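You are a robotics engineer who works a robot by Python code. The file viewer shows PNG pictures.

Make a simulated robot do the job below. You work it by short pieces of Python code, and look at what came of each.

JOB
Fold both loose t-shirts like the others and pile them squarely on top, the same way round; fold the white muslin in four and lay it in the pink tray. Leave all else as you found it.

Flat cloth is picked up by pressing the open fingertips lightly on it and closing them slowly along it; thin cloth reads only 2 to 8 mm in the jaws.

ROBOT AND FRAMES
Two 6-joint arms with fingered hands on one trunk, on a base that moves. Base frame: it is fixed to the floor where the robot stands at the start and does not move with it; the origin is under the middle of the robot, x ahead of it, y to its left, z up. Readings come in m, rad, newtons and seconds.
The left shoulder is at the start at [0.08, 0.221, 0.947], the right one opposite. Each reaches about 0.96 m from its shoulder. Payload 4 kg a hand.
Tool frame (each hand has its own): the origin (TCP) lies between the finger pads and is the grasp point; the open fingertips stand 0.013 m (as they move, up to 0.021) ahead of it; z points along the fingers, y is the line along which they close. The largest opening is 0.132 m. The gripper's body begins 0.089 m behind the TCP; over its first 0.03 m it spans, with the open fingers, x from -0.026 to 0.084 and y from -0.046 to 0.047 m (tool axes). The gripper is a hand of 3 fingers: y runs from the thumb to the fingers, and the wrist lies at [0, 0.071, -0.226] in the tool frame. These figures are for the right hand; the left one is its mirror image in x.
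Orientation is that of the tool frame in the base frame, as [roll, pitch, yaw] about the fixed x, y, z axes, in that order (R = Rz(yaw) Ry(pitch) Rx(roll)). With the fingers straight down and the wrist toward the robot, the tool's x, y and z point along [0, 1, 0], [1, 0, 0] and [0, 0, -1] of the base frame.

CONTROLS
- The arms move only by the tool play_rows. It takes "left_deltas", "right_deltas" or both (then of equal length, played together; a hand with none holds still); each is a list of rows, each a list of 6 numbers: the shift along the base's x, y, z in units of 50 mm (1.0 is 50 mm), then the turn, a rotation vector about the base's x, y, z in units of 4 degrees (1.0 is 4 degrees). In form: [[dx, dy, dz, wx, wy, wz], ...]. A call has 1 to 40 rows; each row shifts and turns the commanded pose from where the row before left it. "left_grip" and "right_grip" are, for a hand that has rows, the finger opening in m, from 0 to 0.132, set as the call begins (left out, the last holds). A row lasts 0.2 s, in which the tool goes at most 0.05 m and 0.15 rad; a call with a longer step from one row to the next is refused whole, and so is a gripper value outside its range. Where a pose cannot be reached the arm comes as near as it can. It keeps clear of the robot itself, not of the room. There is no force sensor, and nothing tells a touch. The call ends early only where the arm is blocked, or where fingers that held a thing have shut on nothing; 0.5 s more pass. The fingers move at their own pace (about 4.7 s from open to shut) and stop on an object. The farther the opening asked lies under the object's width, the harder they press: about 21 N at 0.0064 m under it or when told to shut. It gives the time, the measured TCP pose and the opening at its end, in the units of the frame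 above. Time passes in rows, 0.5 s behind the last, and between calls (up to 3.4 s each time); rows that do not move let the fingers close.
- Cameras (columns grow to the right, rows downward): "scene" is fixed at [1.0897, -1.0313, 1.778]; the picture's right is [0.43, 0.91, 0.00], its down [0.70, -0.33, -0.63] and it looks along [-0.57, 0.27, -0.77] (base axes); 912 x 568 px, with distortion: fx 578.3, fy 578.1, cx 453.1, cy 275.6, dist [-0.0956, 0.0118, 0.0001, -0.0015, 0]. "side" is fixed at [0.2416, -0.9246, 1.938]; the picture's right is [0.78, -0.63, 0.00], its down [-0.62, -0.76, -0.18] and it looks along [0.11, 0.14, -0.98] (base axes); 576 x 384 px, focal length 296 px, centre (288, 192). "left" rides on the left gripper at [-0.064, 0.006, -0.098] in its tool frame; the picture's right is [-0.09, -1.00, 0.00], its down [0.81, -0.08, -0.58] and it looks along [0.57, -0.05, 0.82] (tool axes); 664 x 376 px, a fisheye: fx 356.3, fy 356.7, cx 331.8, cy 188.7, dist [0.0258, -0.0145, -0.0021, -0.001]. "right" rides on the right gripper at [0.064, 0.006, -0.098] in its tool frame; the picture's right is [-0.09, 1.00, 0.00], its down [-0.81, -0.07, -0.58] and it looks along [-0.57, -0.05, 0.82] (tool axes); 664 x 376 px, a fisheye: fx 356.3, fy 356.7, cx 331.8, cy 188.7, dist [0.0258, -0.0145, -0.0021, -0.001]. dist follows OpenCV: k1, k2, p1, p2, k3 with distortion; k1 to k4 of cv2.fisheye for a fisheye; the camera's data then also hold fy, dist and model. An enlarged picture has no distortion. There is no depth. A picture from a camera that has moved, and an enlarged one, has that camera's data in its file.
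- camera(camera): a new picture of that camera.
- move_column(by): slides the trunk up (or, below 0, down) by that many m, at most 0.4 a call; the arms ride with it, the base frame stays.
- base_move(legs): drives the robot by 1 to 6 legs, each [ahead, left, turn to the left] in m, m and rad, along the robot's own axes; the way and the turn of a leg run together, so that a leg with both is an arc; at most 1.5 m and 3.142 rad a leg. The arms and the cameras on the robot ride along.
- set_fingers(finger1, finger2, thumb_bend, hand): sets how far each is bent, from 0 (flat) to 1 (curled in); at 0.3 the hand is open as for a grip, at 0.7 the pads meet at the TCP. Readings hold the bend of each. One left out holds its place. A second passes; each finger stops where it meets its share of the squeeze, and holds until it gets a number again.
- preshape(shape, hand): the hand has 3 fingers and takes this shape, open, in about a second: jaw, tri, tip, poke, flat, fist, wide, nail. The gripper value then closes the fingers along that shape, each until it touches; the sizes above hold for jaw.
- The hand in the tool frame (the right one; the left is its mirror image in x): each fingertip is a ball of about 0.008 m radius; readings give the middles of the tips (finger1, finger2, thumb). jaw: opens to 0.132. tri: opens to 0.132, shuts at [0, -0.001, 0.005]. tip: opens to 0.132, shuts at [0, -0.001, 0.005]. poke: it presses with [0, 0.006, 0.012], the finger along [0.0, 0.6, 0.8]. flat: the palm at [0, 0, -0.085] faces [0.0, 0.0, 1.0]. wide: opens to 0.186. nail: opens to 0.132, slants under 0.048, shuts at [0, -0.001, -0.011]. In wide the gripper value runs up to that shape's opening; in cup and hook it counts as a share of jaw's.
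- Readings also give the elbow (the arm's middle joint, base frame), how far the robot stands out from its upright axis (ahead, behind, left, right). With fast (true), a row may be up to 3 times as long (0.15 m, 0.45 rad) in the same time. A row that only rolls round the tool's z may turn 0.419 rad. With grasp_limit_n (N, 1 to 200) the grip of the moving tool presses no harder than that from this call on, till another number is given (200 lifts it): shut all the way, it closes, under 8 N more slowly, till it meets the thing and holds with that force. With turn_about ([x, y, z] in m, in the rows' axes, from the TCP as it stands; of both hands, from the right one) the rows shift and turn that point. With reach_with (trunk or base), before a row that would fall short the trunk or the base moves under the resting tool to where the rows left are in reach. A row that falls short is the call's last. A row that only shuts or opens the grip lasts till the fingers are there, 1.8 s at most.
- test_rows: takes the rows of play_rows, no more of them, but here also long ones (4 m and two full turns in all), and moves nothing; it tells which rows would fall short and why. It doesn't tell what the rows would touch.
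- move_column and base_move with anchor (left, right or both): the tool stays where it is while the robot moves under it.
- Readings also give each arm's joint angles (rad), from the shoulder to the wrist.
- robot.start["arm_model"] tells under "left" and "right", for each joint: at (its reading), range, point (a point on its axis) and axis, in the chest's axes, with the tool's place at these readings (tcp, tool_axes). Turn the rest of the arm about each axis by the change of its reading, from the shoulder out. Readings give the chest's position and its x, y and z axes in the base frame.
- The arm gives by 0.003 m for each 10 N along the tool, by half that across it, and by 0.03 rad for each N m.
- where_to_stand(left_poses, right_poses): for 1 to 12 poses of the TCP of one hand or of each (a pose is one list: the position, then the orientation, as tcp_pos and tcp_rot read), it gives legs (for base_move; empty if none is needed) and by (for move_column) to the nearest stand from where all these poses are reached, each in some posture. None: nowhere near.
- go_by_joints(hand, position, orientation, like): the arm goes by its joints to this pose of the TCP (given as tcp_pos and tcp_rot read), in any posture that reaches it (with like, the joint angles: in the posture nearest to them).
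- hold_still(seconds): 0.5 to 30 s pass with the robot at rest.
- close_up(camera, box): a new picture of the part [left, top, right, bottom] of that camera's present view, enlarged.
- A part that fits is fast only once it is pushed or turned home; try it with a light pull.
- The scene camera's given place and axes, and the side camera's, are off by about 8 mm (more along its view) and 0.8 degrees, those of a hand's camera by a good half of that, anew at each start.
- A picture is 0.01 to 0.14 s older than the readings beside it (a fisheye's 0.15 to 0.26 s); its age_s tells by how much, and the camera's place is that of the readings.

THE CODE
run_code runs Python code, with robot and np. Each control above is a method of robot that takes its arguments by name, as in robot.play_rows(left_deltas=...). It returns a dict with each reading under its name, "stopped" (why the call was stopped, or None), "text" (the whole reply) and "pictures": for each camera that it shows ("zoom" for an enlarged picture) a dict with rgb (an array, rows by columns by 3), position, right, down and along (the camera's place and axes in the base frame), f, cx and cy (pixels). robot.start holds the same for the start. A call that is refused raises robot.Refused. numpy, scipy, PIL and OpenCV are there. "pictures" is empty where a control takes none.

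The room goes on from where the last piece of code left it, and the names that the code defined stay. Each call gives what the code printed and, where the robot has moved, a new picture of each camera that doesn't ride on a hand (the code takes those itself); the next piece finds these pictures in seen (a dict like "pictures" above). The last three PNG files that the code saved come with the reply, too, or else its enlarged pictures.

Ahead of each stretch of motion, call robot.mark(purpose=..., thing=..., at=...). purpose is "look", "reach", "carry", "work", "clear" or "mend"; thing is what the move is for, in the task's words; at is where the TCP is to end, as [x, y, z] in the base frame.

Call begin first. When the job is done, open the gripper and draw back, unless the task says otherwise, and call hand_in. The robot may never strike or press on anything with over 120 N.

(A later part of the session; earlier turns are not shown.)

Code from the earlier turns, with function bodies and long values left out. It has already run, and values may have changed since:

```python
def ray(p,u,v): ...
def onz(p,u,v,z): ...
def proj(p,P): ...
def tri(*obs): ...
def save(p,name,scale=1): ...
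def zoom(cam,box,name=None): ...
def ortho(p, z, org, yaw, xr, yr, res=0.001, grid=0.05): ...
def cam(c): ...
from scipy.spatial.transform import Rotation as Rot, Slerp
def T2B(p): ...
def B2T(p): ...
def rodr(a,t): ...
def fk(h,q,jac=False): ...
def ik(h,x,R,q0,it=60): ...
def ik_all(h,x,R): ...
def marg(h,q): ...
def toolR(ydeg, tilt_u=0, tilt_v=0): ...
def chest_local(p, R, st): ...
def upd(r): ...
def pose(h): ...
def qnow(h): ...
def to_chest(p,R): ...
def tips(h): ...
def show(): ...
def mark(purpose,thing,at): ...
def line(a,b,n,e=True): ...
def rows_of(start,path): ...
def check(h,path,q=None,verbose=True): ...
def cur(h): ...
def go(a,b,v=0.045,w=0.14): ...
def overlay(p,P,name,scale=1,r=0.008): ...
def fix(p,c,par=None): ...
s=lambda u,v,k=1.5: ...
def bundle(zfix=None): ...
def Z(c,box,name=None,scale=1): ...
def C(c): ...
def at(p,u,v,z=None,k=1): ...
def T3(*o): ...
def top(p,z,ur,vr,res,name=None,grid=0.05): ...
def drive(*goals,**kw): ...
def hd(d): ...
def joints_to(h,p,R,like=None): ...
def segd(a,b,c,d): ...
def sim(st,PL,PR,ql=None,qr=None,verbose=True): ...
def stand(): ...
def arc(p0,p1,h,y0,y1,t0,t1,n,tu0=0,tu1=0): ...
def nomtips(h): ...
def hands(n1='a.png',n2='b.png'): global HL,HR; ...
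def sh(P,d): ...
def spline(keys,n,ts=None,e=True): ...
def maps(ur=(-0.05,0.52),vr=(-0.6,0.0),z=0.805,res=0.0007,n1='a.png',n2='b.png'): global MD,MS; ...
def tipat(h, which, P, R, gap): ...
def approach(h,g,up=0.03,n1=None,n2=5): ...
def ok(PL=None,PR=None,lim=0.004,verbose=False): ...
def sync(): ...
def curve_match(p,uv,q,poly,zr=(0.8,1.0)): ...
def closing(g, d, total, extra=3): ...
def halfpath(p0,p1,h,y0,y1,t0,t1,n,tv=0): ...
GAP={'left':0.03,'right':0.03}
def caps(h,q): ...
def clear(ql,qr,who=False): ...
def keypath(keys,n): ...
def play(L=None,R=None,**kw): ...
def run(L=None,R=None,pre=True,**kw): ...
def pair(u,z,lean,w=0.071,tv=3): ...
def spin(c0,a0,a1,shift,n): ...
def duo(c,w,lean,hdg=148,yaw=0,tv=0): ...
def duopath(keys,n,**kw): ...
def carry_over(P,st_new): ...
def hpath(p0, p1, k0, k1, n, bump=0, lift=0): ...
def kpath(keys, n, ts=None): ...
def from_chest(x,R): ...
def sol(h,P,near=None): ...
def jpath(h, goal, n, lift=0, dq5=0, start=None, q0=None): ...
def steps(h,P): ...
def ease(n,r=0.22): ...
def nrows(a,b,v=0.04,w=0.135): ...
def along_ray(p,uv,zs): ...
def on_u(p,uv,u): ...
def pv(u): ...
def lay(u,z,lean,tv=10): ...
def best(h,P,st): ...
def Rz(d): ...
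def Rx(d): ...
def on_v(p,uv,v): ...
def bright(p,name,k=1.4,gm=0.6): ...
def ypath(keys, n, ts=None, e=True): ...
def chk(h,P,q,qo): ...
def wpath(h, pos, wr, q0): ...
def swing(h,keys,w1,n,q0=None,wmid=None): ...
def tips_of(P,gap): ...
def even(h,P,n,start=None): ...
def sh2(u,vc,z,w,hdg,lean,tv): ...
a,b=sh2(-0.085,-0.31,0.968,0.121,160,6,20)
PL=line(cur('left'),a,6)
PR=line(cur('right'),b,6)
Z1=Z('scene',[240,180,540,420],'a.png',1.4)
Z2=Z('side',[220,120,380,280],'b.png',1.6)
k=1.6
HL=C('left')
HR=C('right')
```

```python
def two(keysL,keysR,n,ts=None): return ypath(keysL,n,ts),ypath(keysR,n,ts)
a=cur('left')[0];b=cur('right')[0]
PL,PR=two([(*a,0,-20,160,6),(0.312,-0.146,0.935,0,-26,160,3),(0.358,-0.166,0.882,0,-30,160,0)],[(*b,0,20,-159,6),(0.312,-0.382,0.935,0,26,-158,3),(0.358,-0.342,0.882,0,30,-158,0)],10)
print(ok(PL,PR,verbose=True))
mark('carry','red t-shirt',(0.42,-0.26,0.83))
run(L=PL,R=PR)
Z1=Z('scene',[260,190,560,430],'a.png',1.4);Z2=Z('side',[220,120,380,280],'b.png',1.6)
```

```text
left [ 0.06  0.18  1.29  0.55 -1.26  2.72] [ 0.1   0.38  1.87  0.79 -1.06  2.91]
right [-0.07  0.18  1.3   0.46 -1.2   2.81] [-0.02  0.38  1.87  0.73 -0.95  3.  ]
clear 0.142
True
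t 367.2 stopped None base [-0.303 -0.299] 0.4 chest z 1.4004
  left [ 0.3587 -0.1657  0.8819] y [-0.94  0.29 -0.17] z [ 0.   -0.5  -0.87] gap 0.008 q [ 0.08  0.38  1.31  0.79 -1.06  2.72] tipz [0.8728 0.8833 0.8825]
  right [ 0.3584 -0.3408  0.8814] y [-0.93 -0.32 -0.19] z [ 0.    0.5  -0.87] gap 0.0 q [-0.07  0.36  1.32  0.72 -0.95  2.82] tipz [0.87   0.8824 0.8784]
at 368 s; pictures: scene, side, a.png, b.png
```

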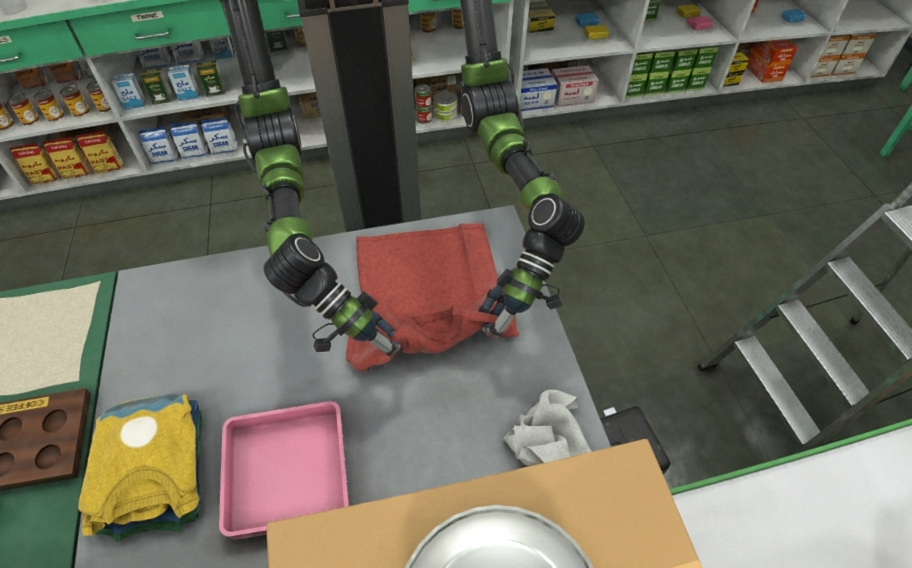

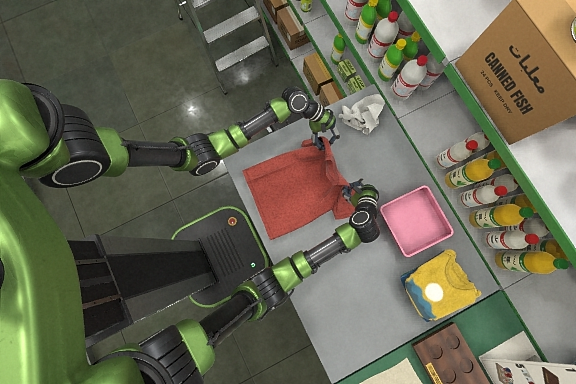

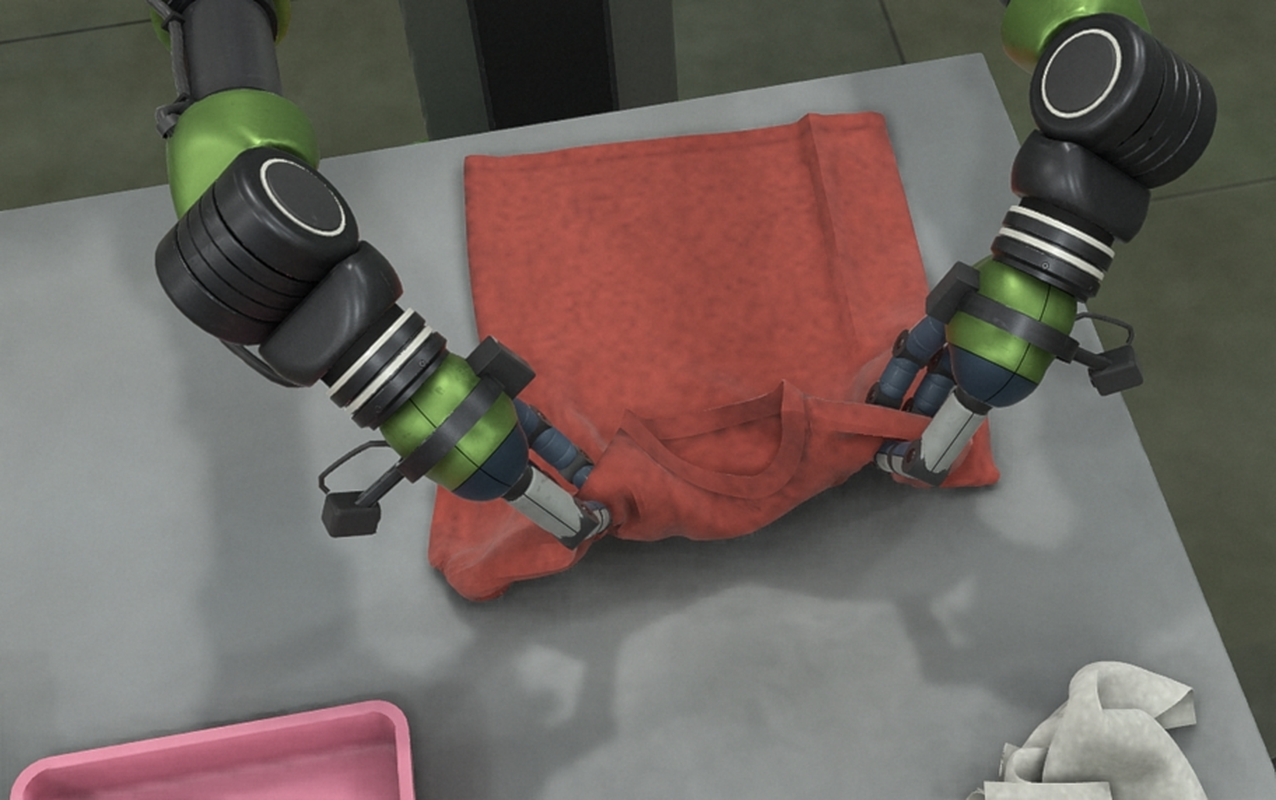

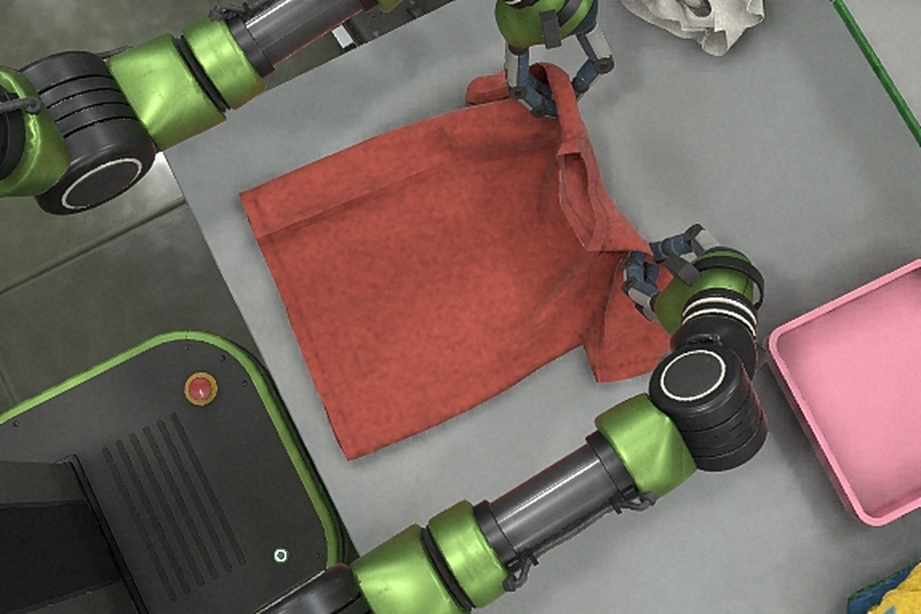

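```python
a=cur('left')[0];b=cur('right')[0]
PL,PR=two([(*a,0,-30,160,0),(0.392,-0.200,0.856,-3,-30,160,-2),(0.428,-0.178,0.836,-6,-22,163,-4)],[(*b,0,30,-158,0),(0.384,-0.388,0.858,-3,26,-158,-2),(0.408,-0.417,0.836,-6,20,-158,-4)],11)
print(ok(PL,PR,verbose=True))
run(L=PL,R=PR)
Z1=Z('scene',[260,190,560,430],'a.png',1.4);Z2=Z('side',[220,120,380,280],'b.png',1.6)
HL=C('left');HR=C('right');save(np.concatenate([HL['rgb'],HR['rgb']],0),'c.png',1.3)
```

```text
left [ 0.    0.39  0.56  0.78 -1.05  2.48] [ 0.07  0.77  1.28  0.87 -0.87  2.72]
right [-0.06  0.38  0.95  0.61 -0.96  2.74] [ 0.    0.56  1.3   0.73 -0.88  2.81]
clear 0.141
True
t 375.1 stopped None base [-0.303 -0.299] 0.4 chest z 1.4004
  left [ 0.4293 -0.179   0.8352] y [-0.92  0.4  -0.05] z [-0.11 -0.37 -0.92] gap 0.008 q [ 0.    0.76  0.59  0.78 -0.88  2.49] tipz [0.8273 0.8362 0.8352]
  right [ 0.4087 -0.4153  0.8356] y [-0.96 -0.27 -0.07] z [-0.03  0.35 -0.94] gap 0.0 q [ 0.    0.55  0.97  0.6  -0.89  2.75] tipz [0.8259 0.8352 0.8314]
at 377 s; pictures: scene, side, a.png, b.png, c.png
```

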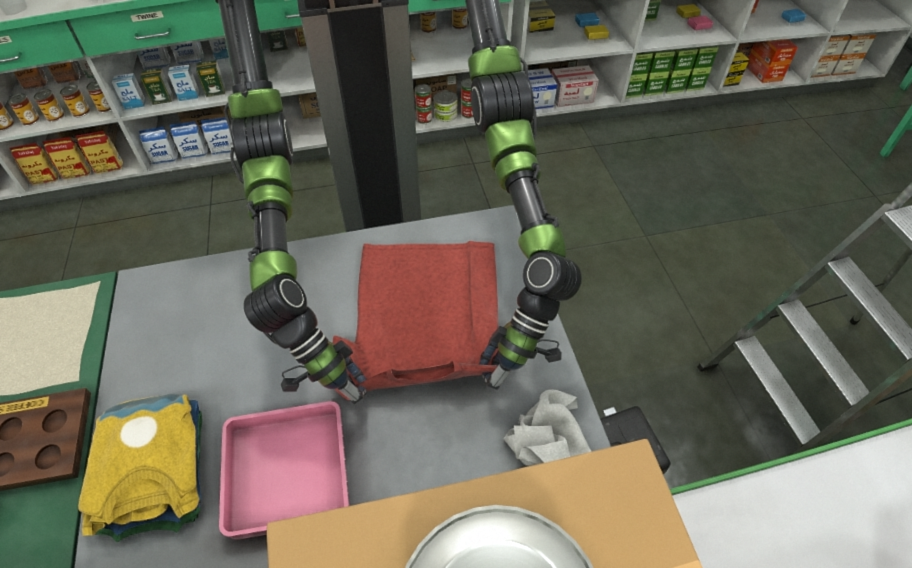

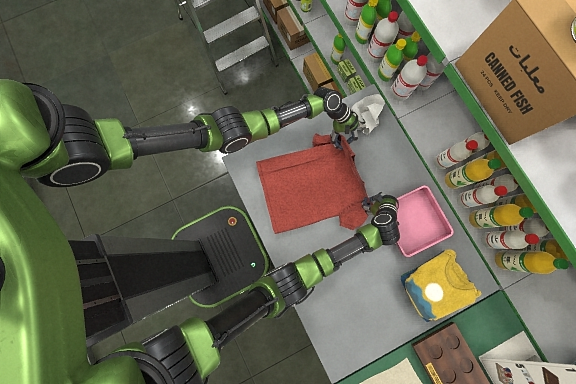

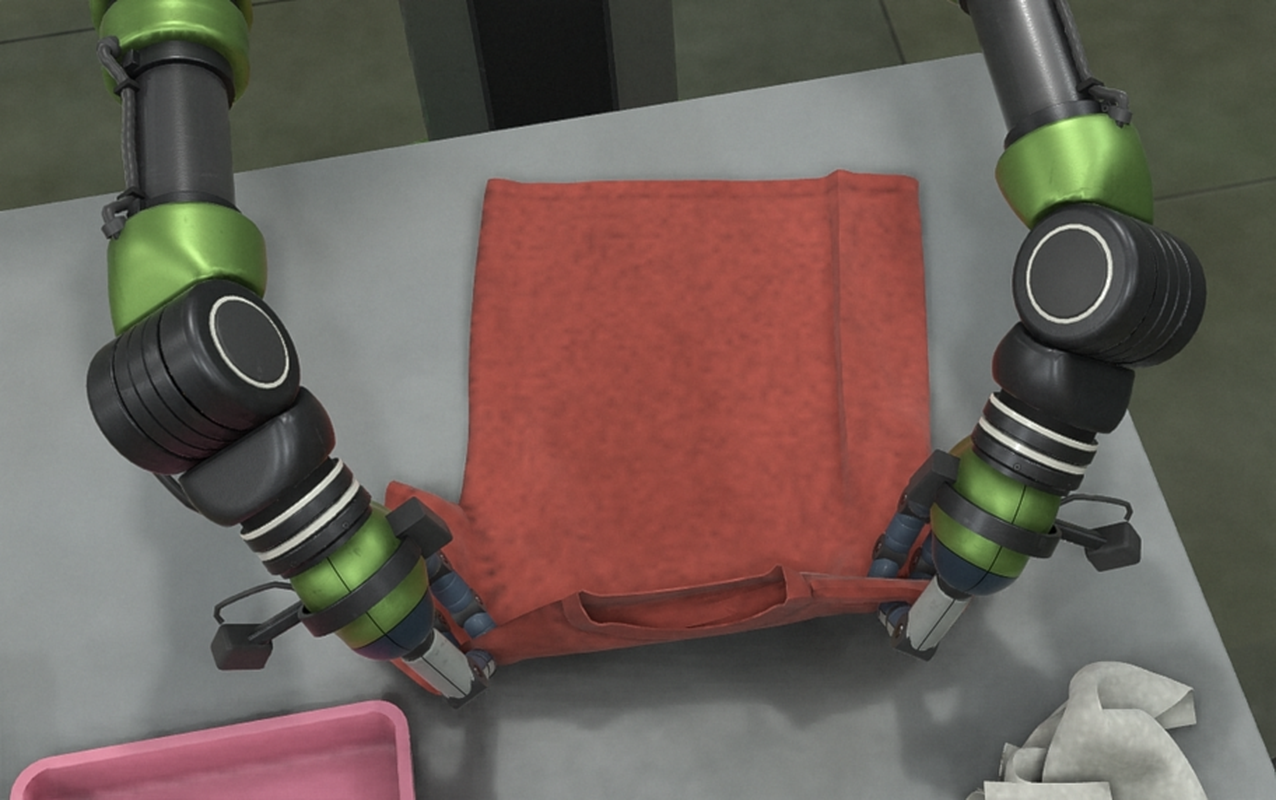

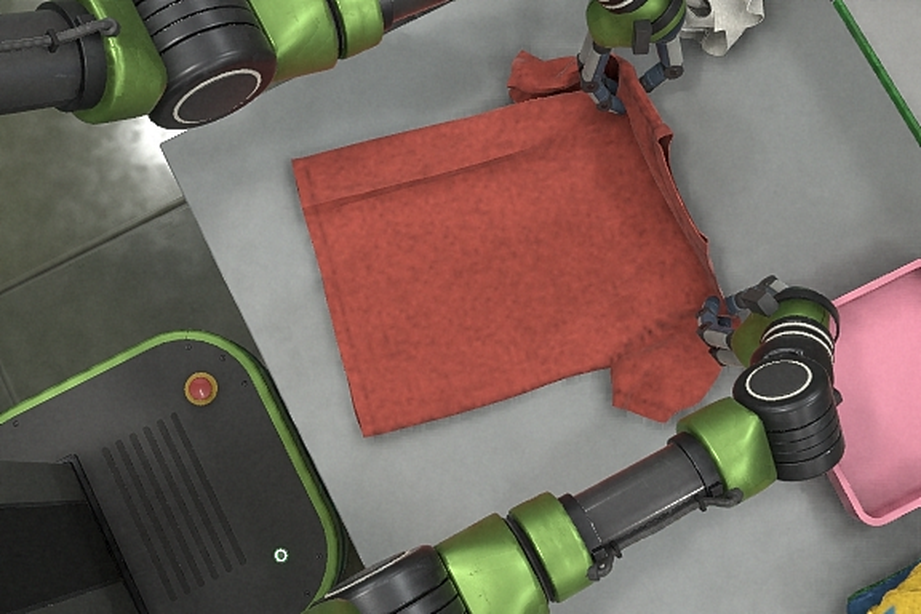

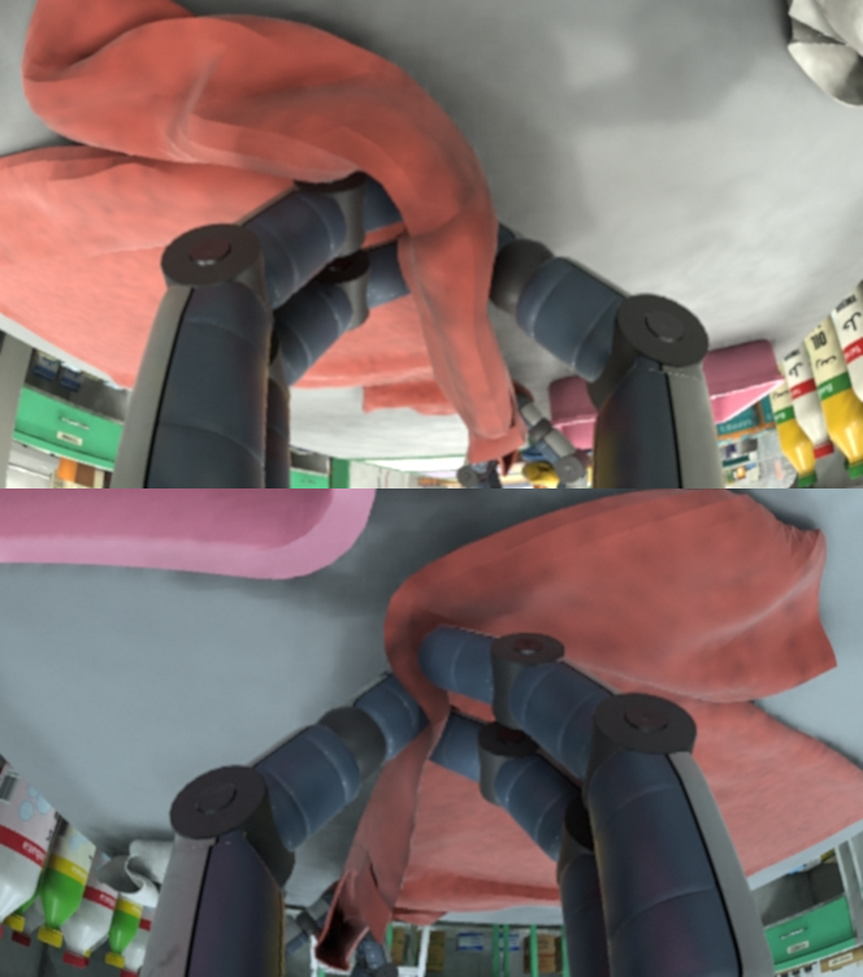

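```python
a=cur('left');b=cur('right');d=hd(-8)
def rel(a): 
    m=sh(a,d*0.028+[0,0,0.002]);e=sh(a,d*0.036+[0,0,0.09])
    return line(a,m,9,False)+spline([m,sh(a,d*0.038+[0,0,0.03]),e],6)
PL=rel(a);PR=rel(b)
def relean(P,h,deg):
    n=len(P);return [(p,Rot.from_euler('y',-deg*(i+1)/n,degrees=True).as_matrix()@R) for i,(p,R) in enumerate(P)]
PL=relean(PL,'left',12);PR=relean(PR,'right',8)
print(ok(PL,PR,verbose=True))
mark('clear','red t-shirt',PL[-1][0]);GAP['left']=GAP['right']=0.05
run(L=PL,R=PR,lg=0.05,rg=0.05)
Z1=Z('scene',[260,190,560,430],'a.png',1.4);Z2=Z('side',[220,120,380,280],'b.png',1.6)
HL=C('left');HR=C('right');save(np.concatenate([HL['rgb'],HR['rgb']],0),'c.png',1.3)
```

```text
left [-0.    0.67  0.49  0.72 -0.94  2.32] [ 0.    0.8   0.98  0.9  -0.75  2.58]
right [ 0.    0.56  0.86  0.58 -0.96  2.63] [ 0.01  0.61  1.17  0.68 -0.79  2.8 ]
clear 0.203
True
t 381.6 stopped None base [-0.303 -0.299] 0.4 chest z 1.4004
  left [ 0.4641 -0.1831  0.9253] y [-0.89  0.4  -0.23] z [ 0.08 -0.36 -0.93] gap 0.0511 q [-0.    0.66  1.    0.72 -0.95  2.59] tipz [0.9093 0.9166 0.9293]
  right [ 0.4449 -0.4211  0.9251] y [-0.94 -0.27 -0.2 ] z [ 0.1   0.35 -0.93] gap 0.05 q [ 0.01  0.56  1.18  0.57 -0.96  2.8 ] tipz [0.91   0.9173 0.9287]
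at 382 s; pictures: scene, side, a.png, b.png, c.png
```

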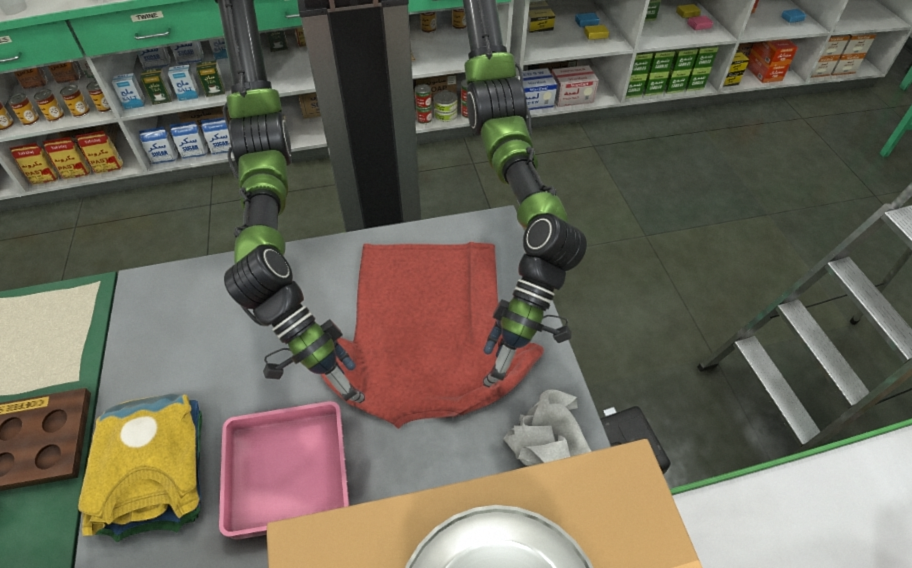

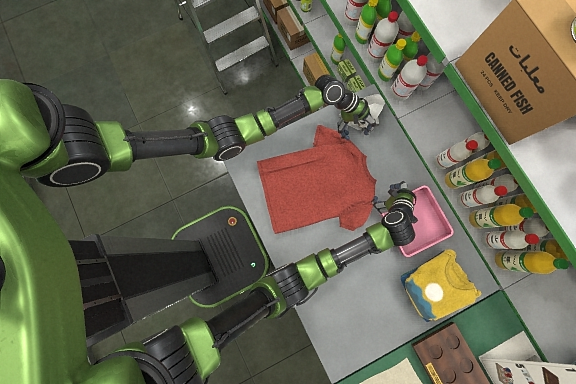

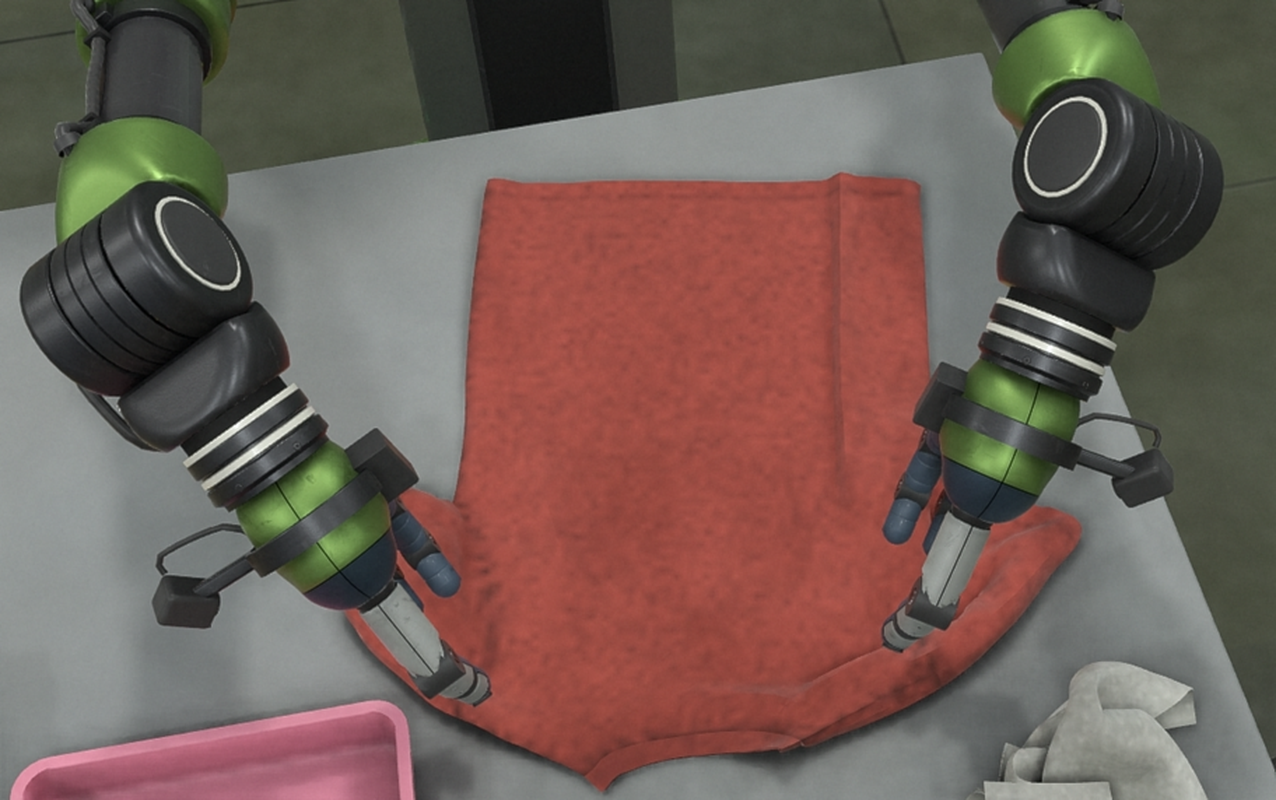

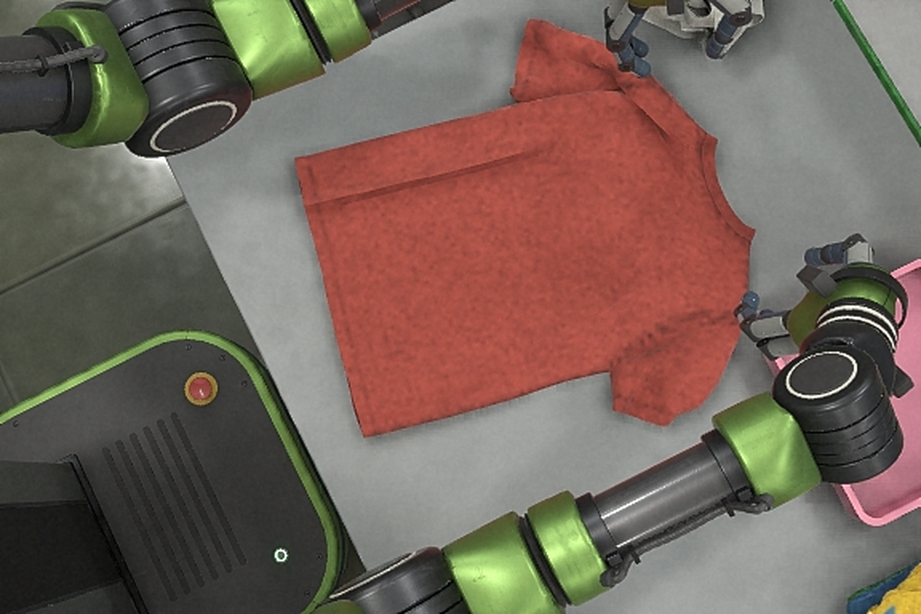

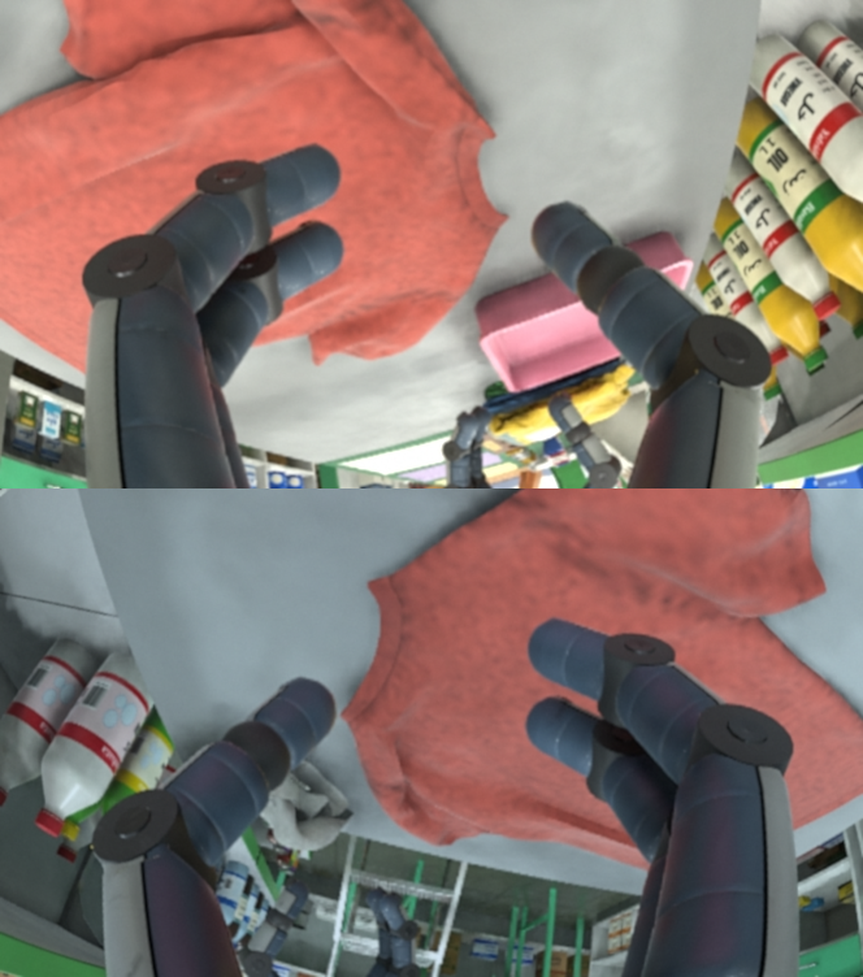

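```python
maps(ur=(-0.03,0.56),vr=(-0.58,0.02),z=0.805,res=0.0006)
```

```text
at 382 s; pictures: a.png, b.png
```

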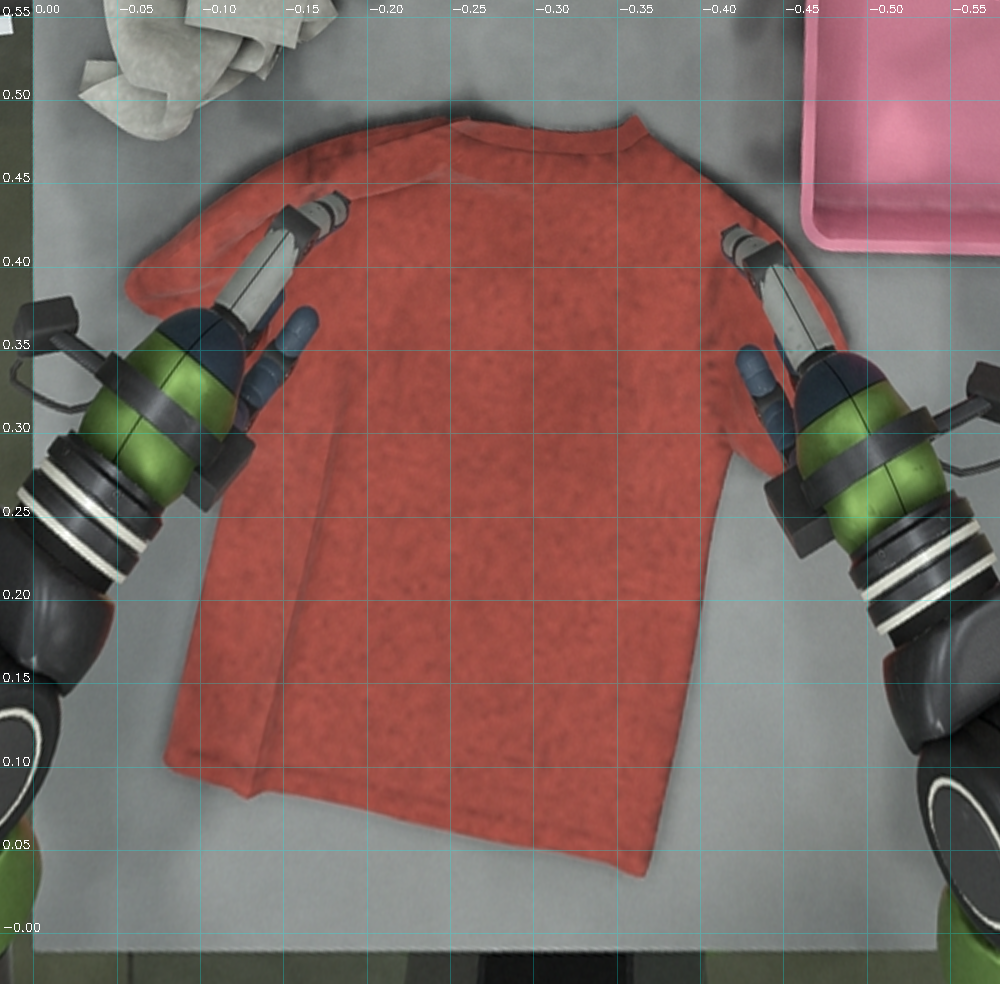

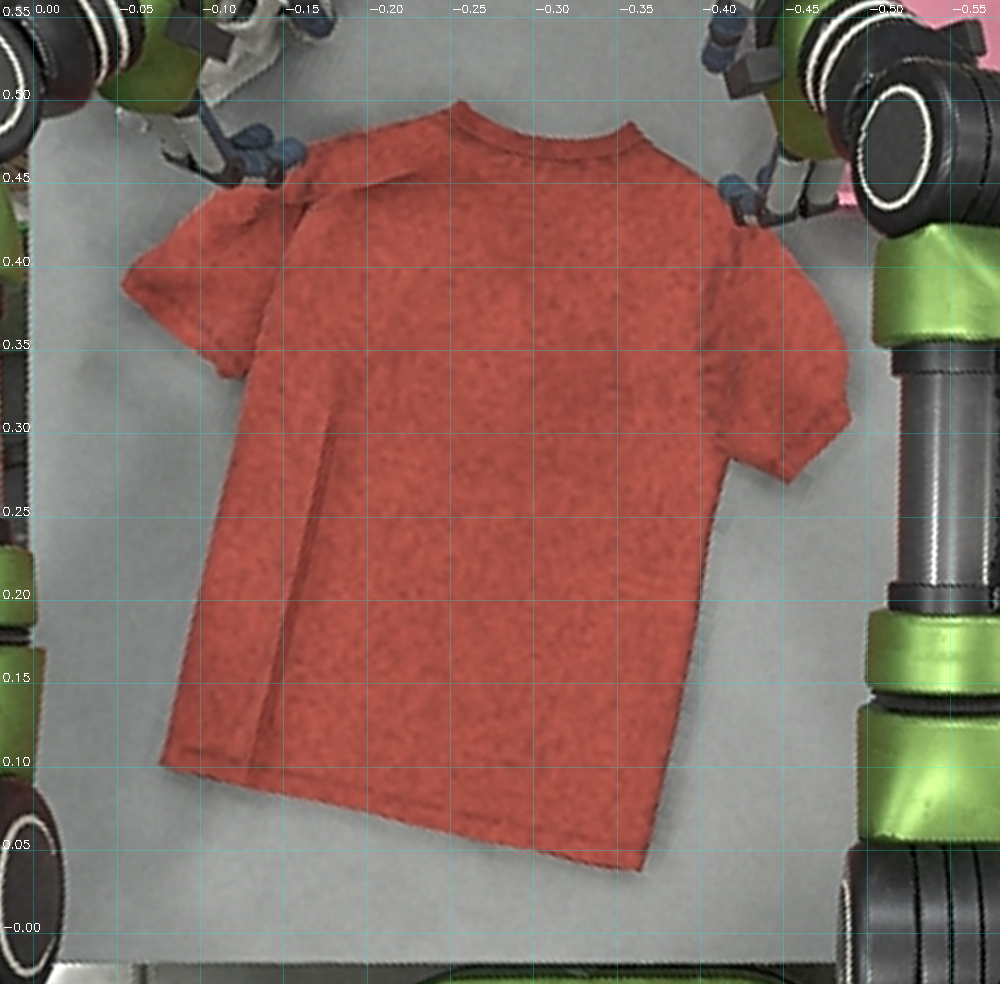

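```python
Z3=Z('left',[0,0,400,220]);bright(Z3,'a.png',1.5,1.2)
Z4=Z('scene',[440,225,520,290],'b.png',1.3)
H0=np.array([0.074,-0.202,0]);AX=-14
def sp(a,n,z): return H0+hd(AX)*a+hd(AX+90)*n+[0,0,z]
def foldpath(a0,n0,n1,hdg0,hdg1,t0,t1,hh,n=10,lean=0,a1=None):
    a1=a0 if a1 is None else a1
    return [(p,Rz(AX)@R) for p,R in [(sp(*x[0][:2],x[0][2]),x[1]) for x in [(np.array([a0,n0,0.816]),toolR(hdg0,lean,t0))]+arc((a0,n0,0.816),(a1,n1,0.83),hh,hdg0,hdg1,t0,t1,n,lean,lean)]]
for st in((-0.25,-0.39,28,1.40),(-0.31,-0.36,15,1.40),(-0.31,-0.33,25,1.40),(-0.303,-0.299,0,1.40)):
    print(st)
    sim(st,foldpath(0.02,0.15,0.03,90,90,0,30,0.055),foldpath(0.31,0.20,-0.05,-95,-80,0,30,0.12,lean=10,a1=0.34))
    sim(st,foldpath(0.02,-0.15,-0.03,90,90,0,-30,0.055),foldpath(0.31,-0.20,0.05,-80,-90,0,-30,0.12,lean=10,a1=0.34))
```

```text
(-0.25, -0.39, 28, 1.4)
left no start
  left err 0.011 qmin [-0.83 -0.    1.44  0.7  -1.97  1.39] qmax [-0.27  0.12  1.82  1.18 -1.63  1.75] elbow z 1.03
  right err 0.000 qmin [-0.18 -0.05  0.81 -0.02 -1.7   1.65] qmax [ 0.44  0.66  1.94  0.65 -1.24  2.43] elbow z 1.02
  clear [0.12  0.12  0.12  0.12  0.121 0.122 0.125 0.128 0.133 0.139 0.141]
(-0.31, -0.36, 15, 1.4)
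left no start
  left err 0.000 qmin [-0.67  0.04  1.43  0.69 -1.93  1.42] qmax [-0.12  0.12  1.79  1.19 -1.58  1.79] elbow z 1.03
  right err 0.042 qmin [-0.32  0.22  0.24  0.01 -1.62  1.62] qmax [ 0.22  1.04  1.6   0.65 -1.    2.34] elbow z 1.04
  clear [0.126 0.125 0.124 0.123 0.123 0.125 0.133 0.149 0.166 0.156 0.15 ]
(-0.31, -0.33, 25, 1.4)
  left err 0.000 qmin [-0.74  0.16  1.34  0.18 -1.97  1.26] qmax [-0.22  0.3   1.7   0.66 -1.74  1.66] elbow z 1.04
  right err 0.000 qmin [-0.18  0.26  0.3   0.48 -1.34  1.32] qmax [ 0.43  0.89  1.54  1.21 -0.58  2.2 ] elbow z 1.05
  clear [0.132 0.136 0.139 0.147 0.156 0.166 0.173 0.174 0.17  0.163 0.16 ]
  left err 0.000 qmin [-0.87  0.16  1.29  0.69 -1.84  1.42] qmax [-0.37  0.23  1.64  1.19 -1.54  1.79] elbow z 1.04
  right err 0.000 qmin [-0.1   0.13  0.51  0.02 -1.71  1.53] qmax [ 0.52  0.82  1.74  0.67 -1.1   2.29] elbow z 1.03
  clear [0.098 0.097 0.096 0.095 0.095 0.098 0.104 0.115 0.131 0.144 0.147]
(-0.303, -0.299, 0, 1.4)
left no start
  left err 0.000 qmin [-0.6  -0.1   1.65  0.65 -1.83  1.49] qmax [ 0.03 -0.05  1.94  1.21 -1.47  1.95] elbow z 1.02
  right err 0.064 qmin [-0.51  0.35  0.03  0.03 -1.59  1.53] qmax [ 0.02  1.15  1.43  0.67 -0.88  2.25] elbow z 1.06
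  clear [0.119 0.119 0.117 0.115 0.116 0.121 0.133 0.15  0.162 0.143 0.136]
at 382 s; pictures: a.png, b.png
```

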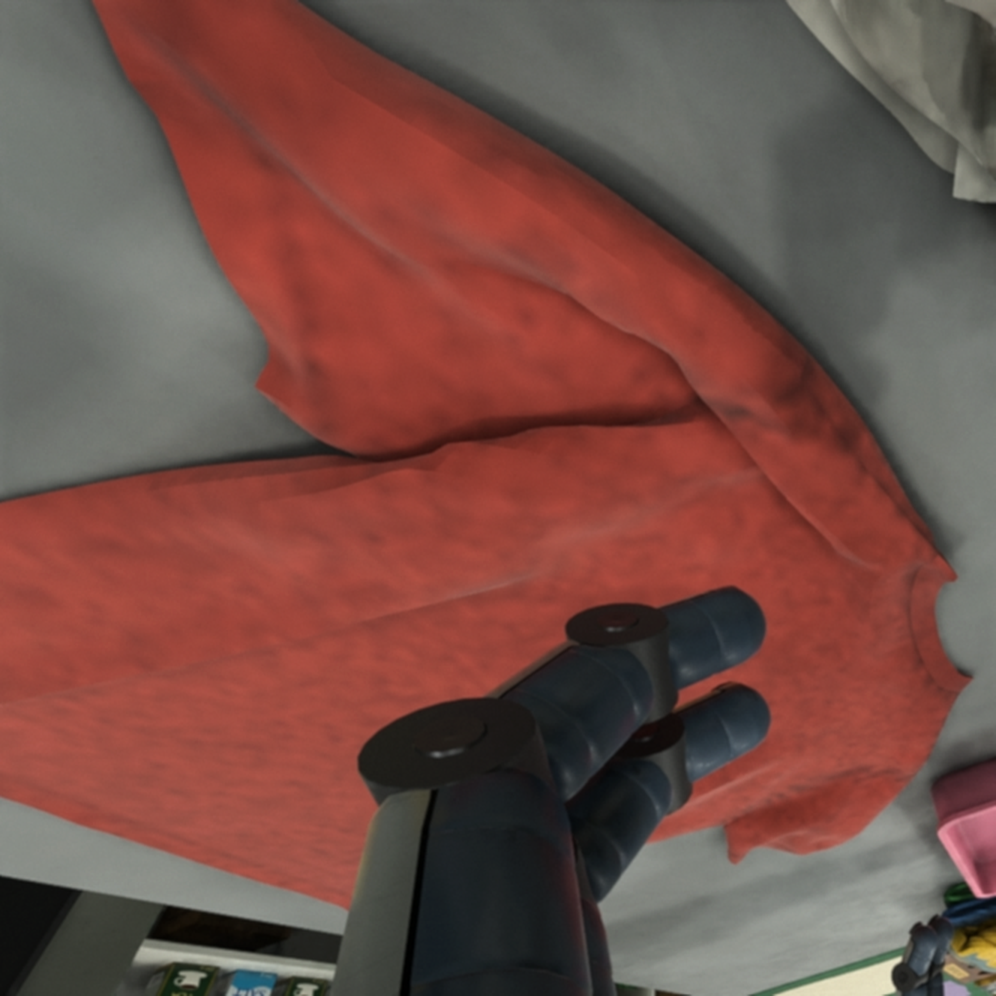

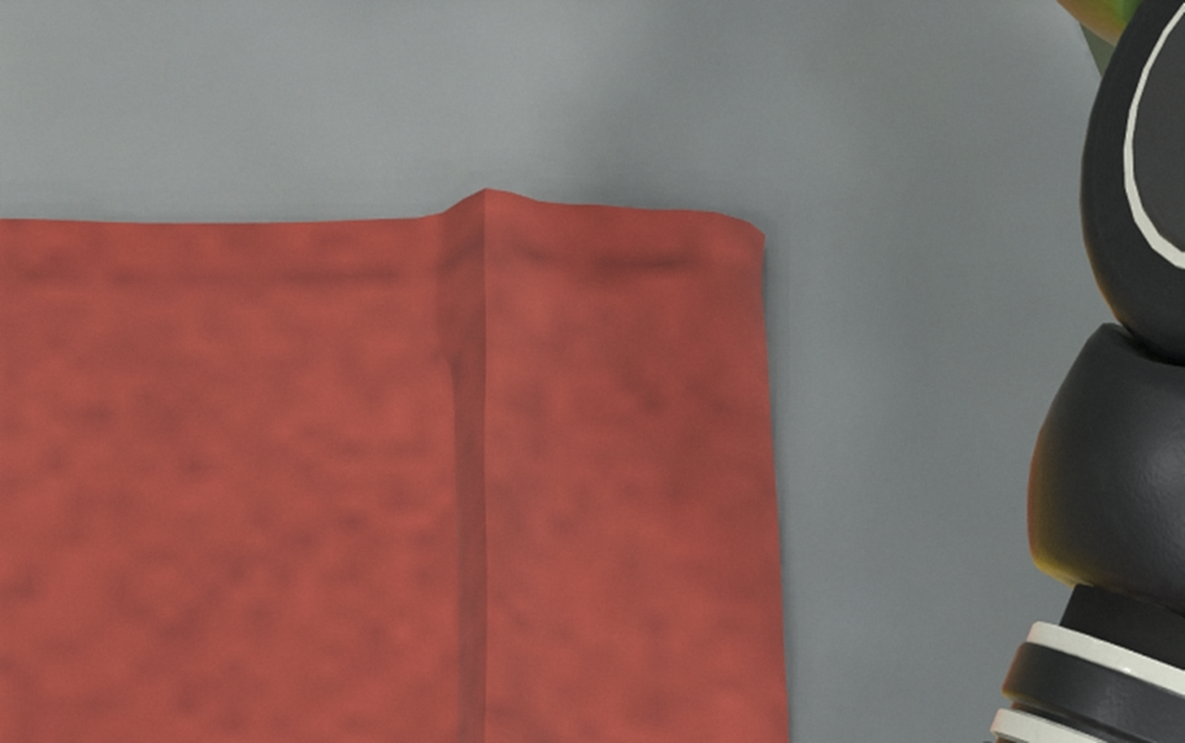

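```python
mark('reach','red t-shirt',(0.402,-0.078,0.816))
drive((-0.305,-0.345,25))
gR=(np.array([0.402,-0.078,0.816]),toolR(-118,8));hL=(np.array([0.075,-0.075,0.885]),toolR(112,12))
PL=jpath('left',hL,14,lift=0.0);PR=line(cur('right'),sh(gR,(0,0,0.05)),14)
print(steps('left',PL),steps('right',PR),ok(PL,PR,verbose=True),np.round(min(p[2] for p,R in PL),3))
```

```text
t 383.4 stopped None base [-0.307 -0.342] 24.8 chest z 1.4004
  left [0.3465 0.0766 0.9255] y [-0.97 -0.01 -0.23] z [ 0.22 -0.29 -0.93] gap 0.0511 q [-0.    0.66  0.99  0.72 -0.95  2.58] tipz [0.9095 0.9168 0.9295]
  right [ 0.4267 -0.1486  0.9258] y [-0.74 -0.64 -0.2 ] z [-0.05  0.36 -0.93] gap 0.05 q [ 0.01  0.56  1.18  0.57 -0.96  2.8 ] tipz [0.9107 0.918  0.9294]
left [-0.14 -0.08  1.    0.72 -1.61  1.74] [-0.01  0.66  1.99  0.76 -0.96  2.56]
right [-0.23  0.57  0.88  0.28 -0.96  2.56] [ 0.01  0.67  1.16  0.57 -0.82  2.79]
clear 0.136
(np.float64(0.029), np.float64(0.109)) (np.float64(0.008), np.float64(0.048)) True 0.873
at 383 s; pictures: scene, side
```

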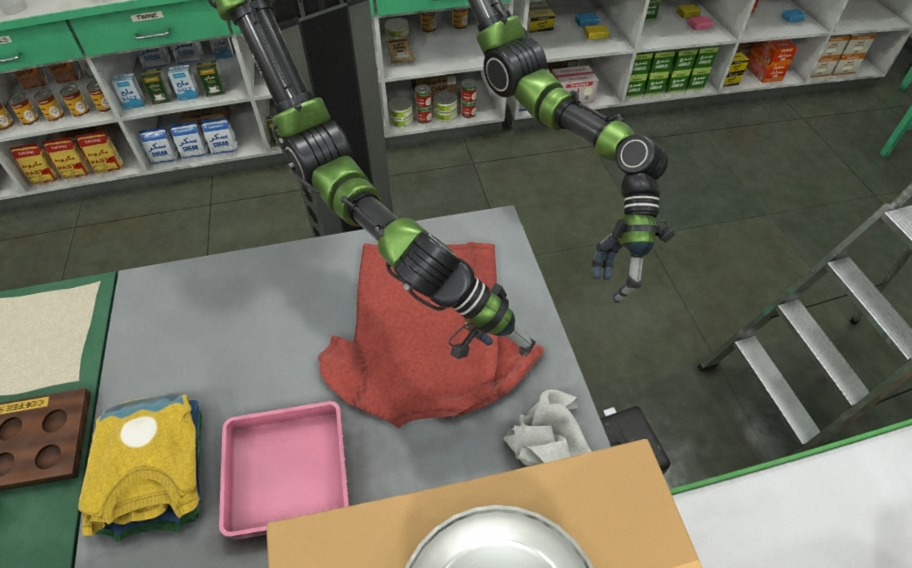

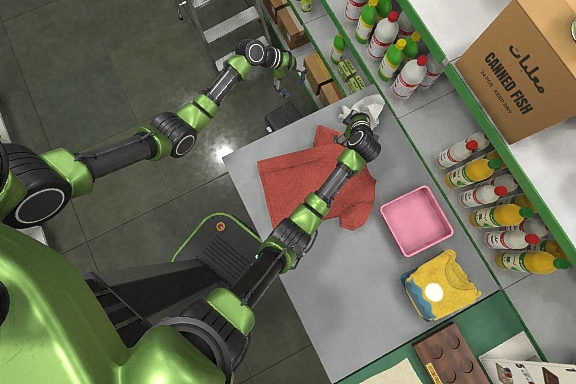

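```python
hL=(np.array([0.095,-0.05,0.885]),toolR(112,12))
PL=jpath('left',hL,12,lift=0.015);PR=line(cur('right'),sh(gR,(0,0,0.05)),12)
GAP['left']=0.03;GAP['right']=0.04
print(steps('left',PL))
run(L=PL,R=PR,lg=0.03,rg=0.04)
hands();Z1=Z('scene',[470,300,590,400]);overlay(Z1,T2B(tips_of(gR,0.04)*[1,1,1]),'c.png',1.2)
```

```text
(np.float64(0.03), np.float64(0.127))
t 386.3 stopped None base [-0.307 -0.341] 24.6 chest z 1.4004
  left [ 0.0941 -0.0496  0.885 ] y [-0.37  0.93 -0.08] z [ 0.2  -0.   -0.98] gap 0.029 q [-0.09 -0.02  1.92  0.77 -1.64  1.7 ] tipz [0.8798 0.8753 0.8827]
  right [ 0.4014 -0.0773  0.8661] y [-0.47 -0.88 -0.07] z [ 0.14  0.   -0.99] gap 0.0399 q [-0.23  0.67  0.89  0.28 -0.82  2.56] tipz [0.8608 0.8578 0.8639]
[[486.5, 328.6], [470.8, 392.5], [677.2, 396.6]]
at 386 s; pictures: scene, side, a.png, b.png, c.png
```

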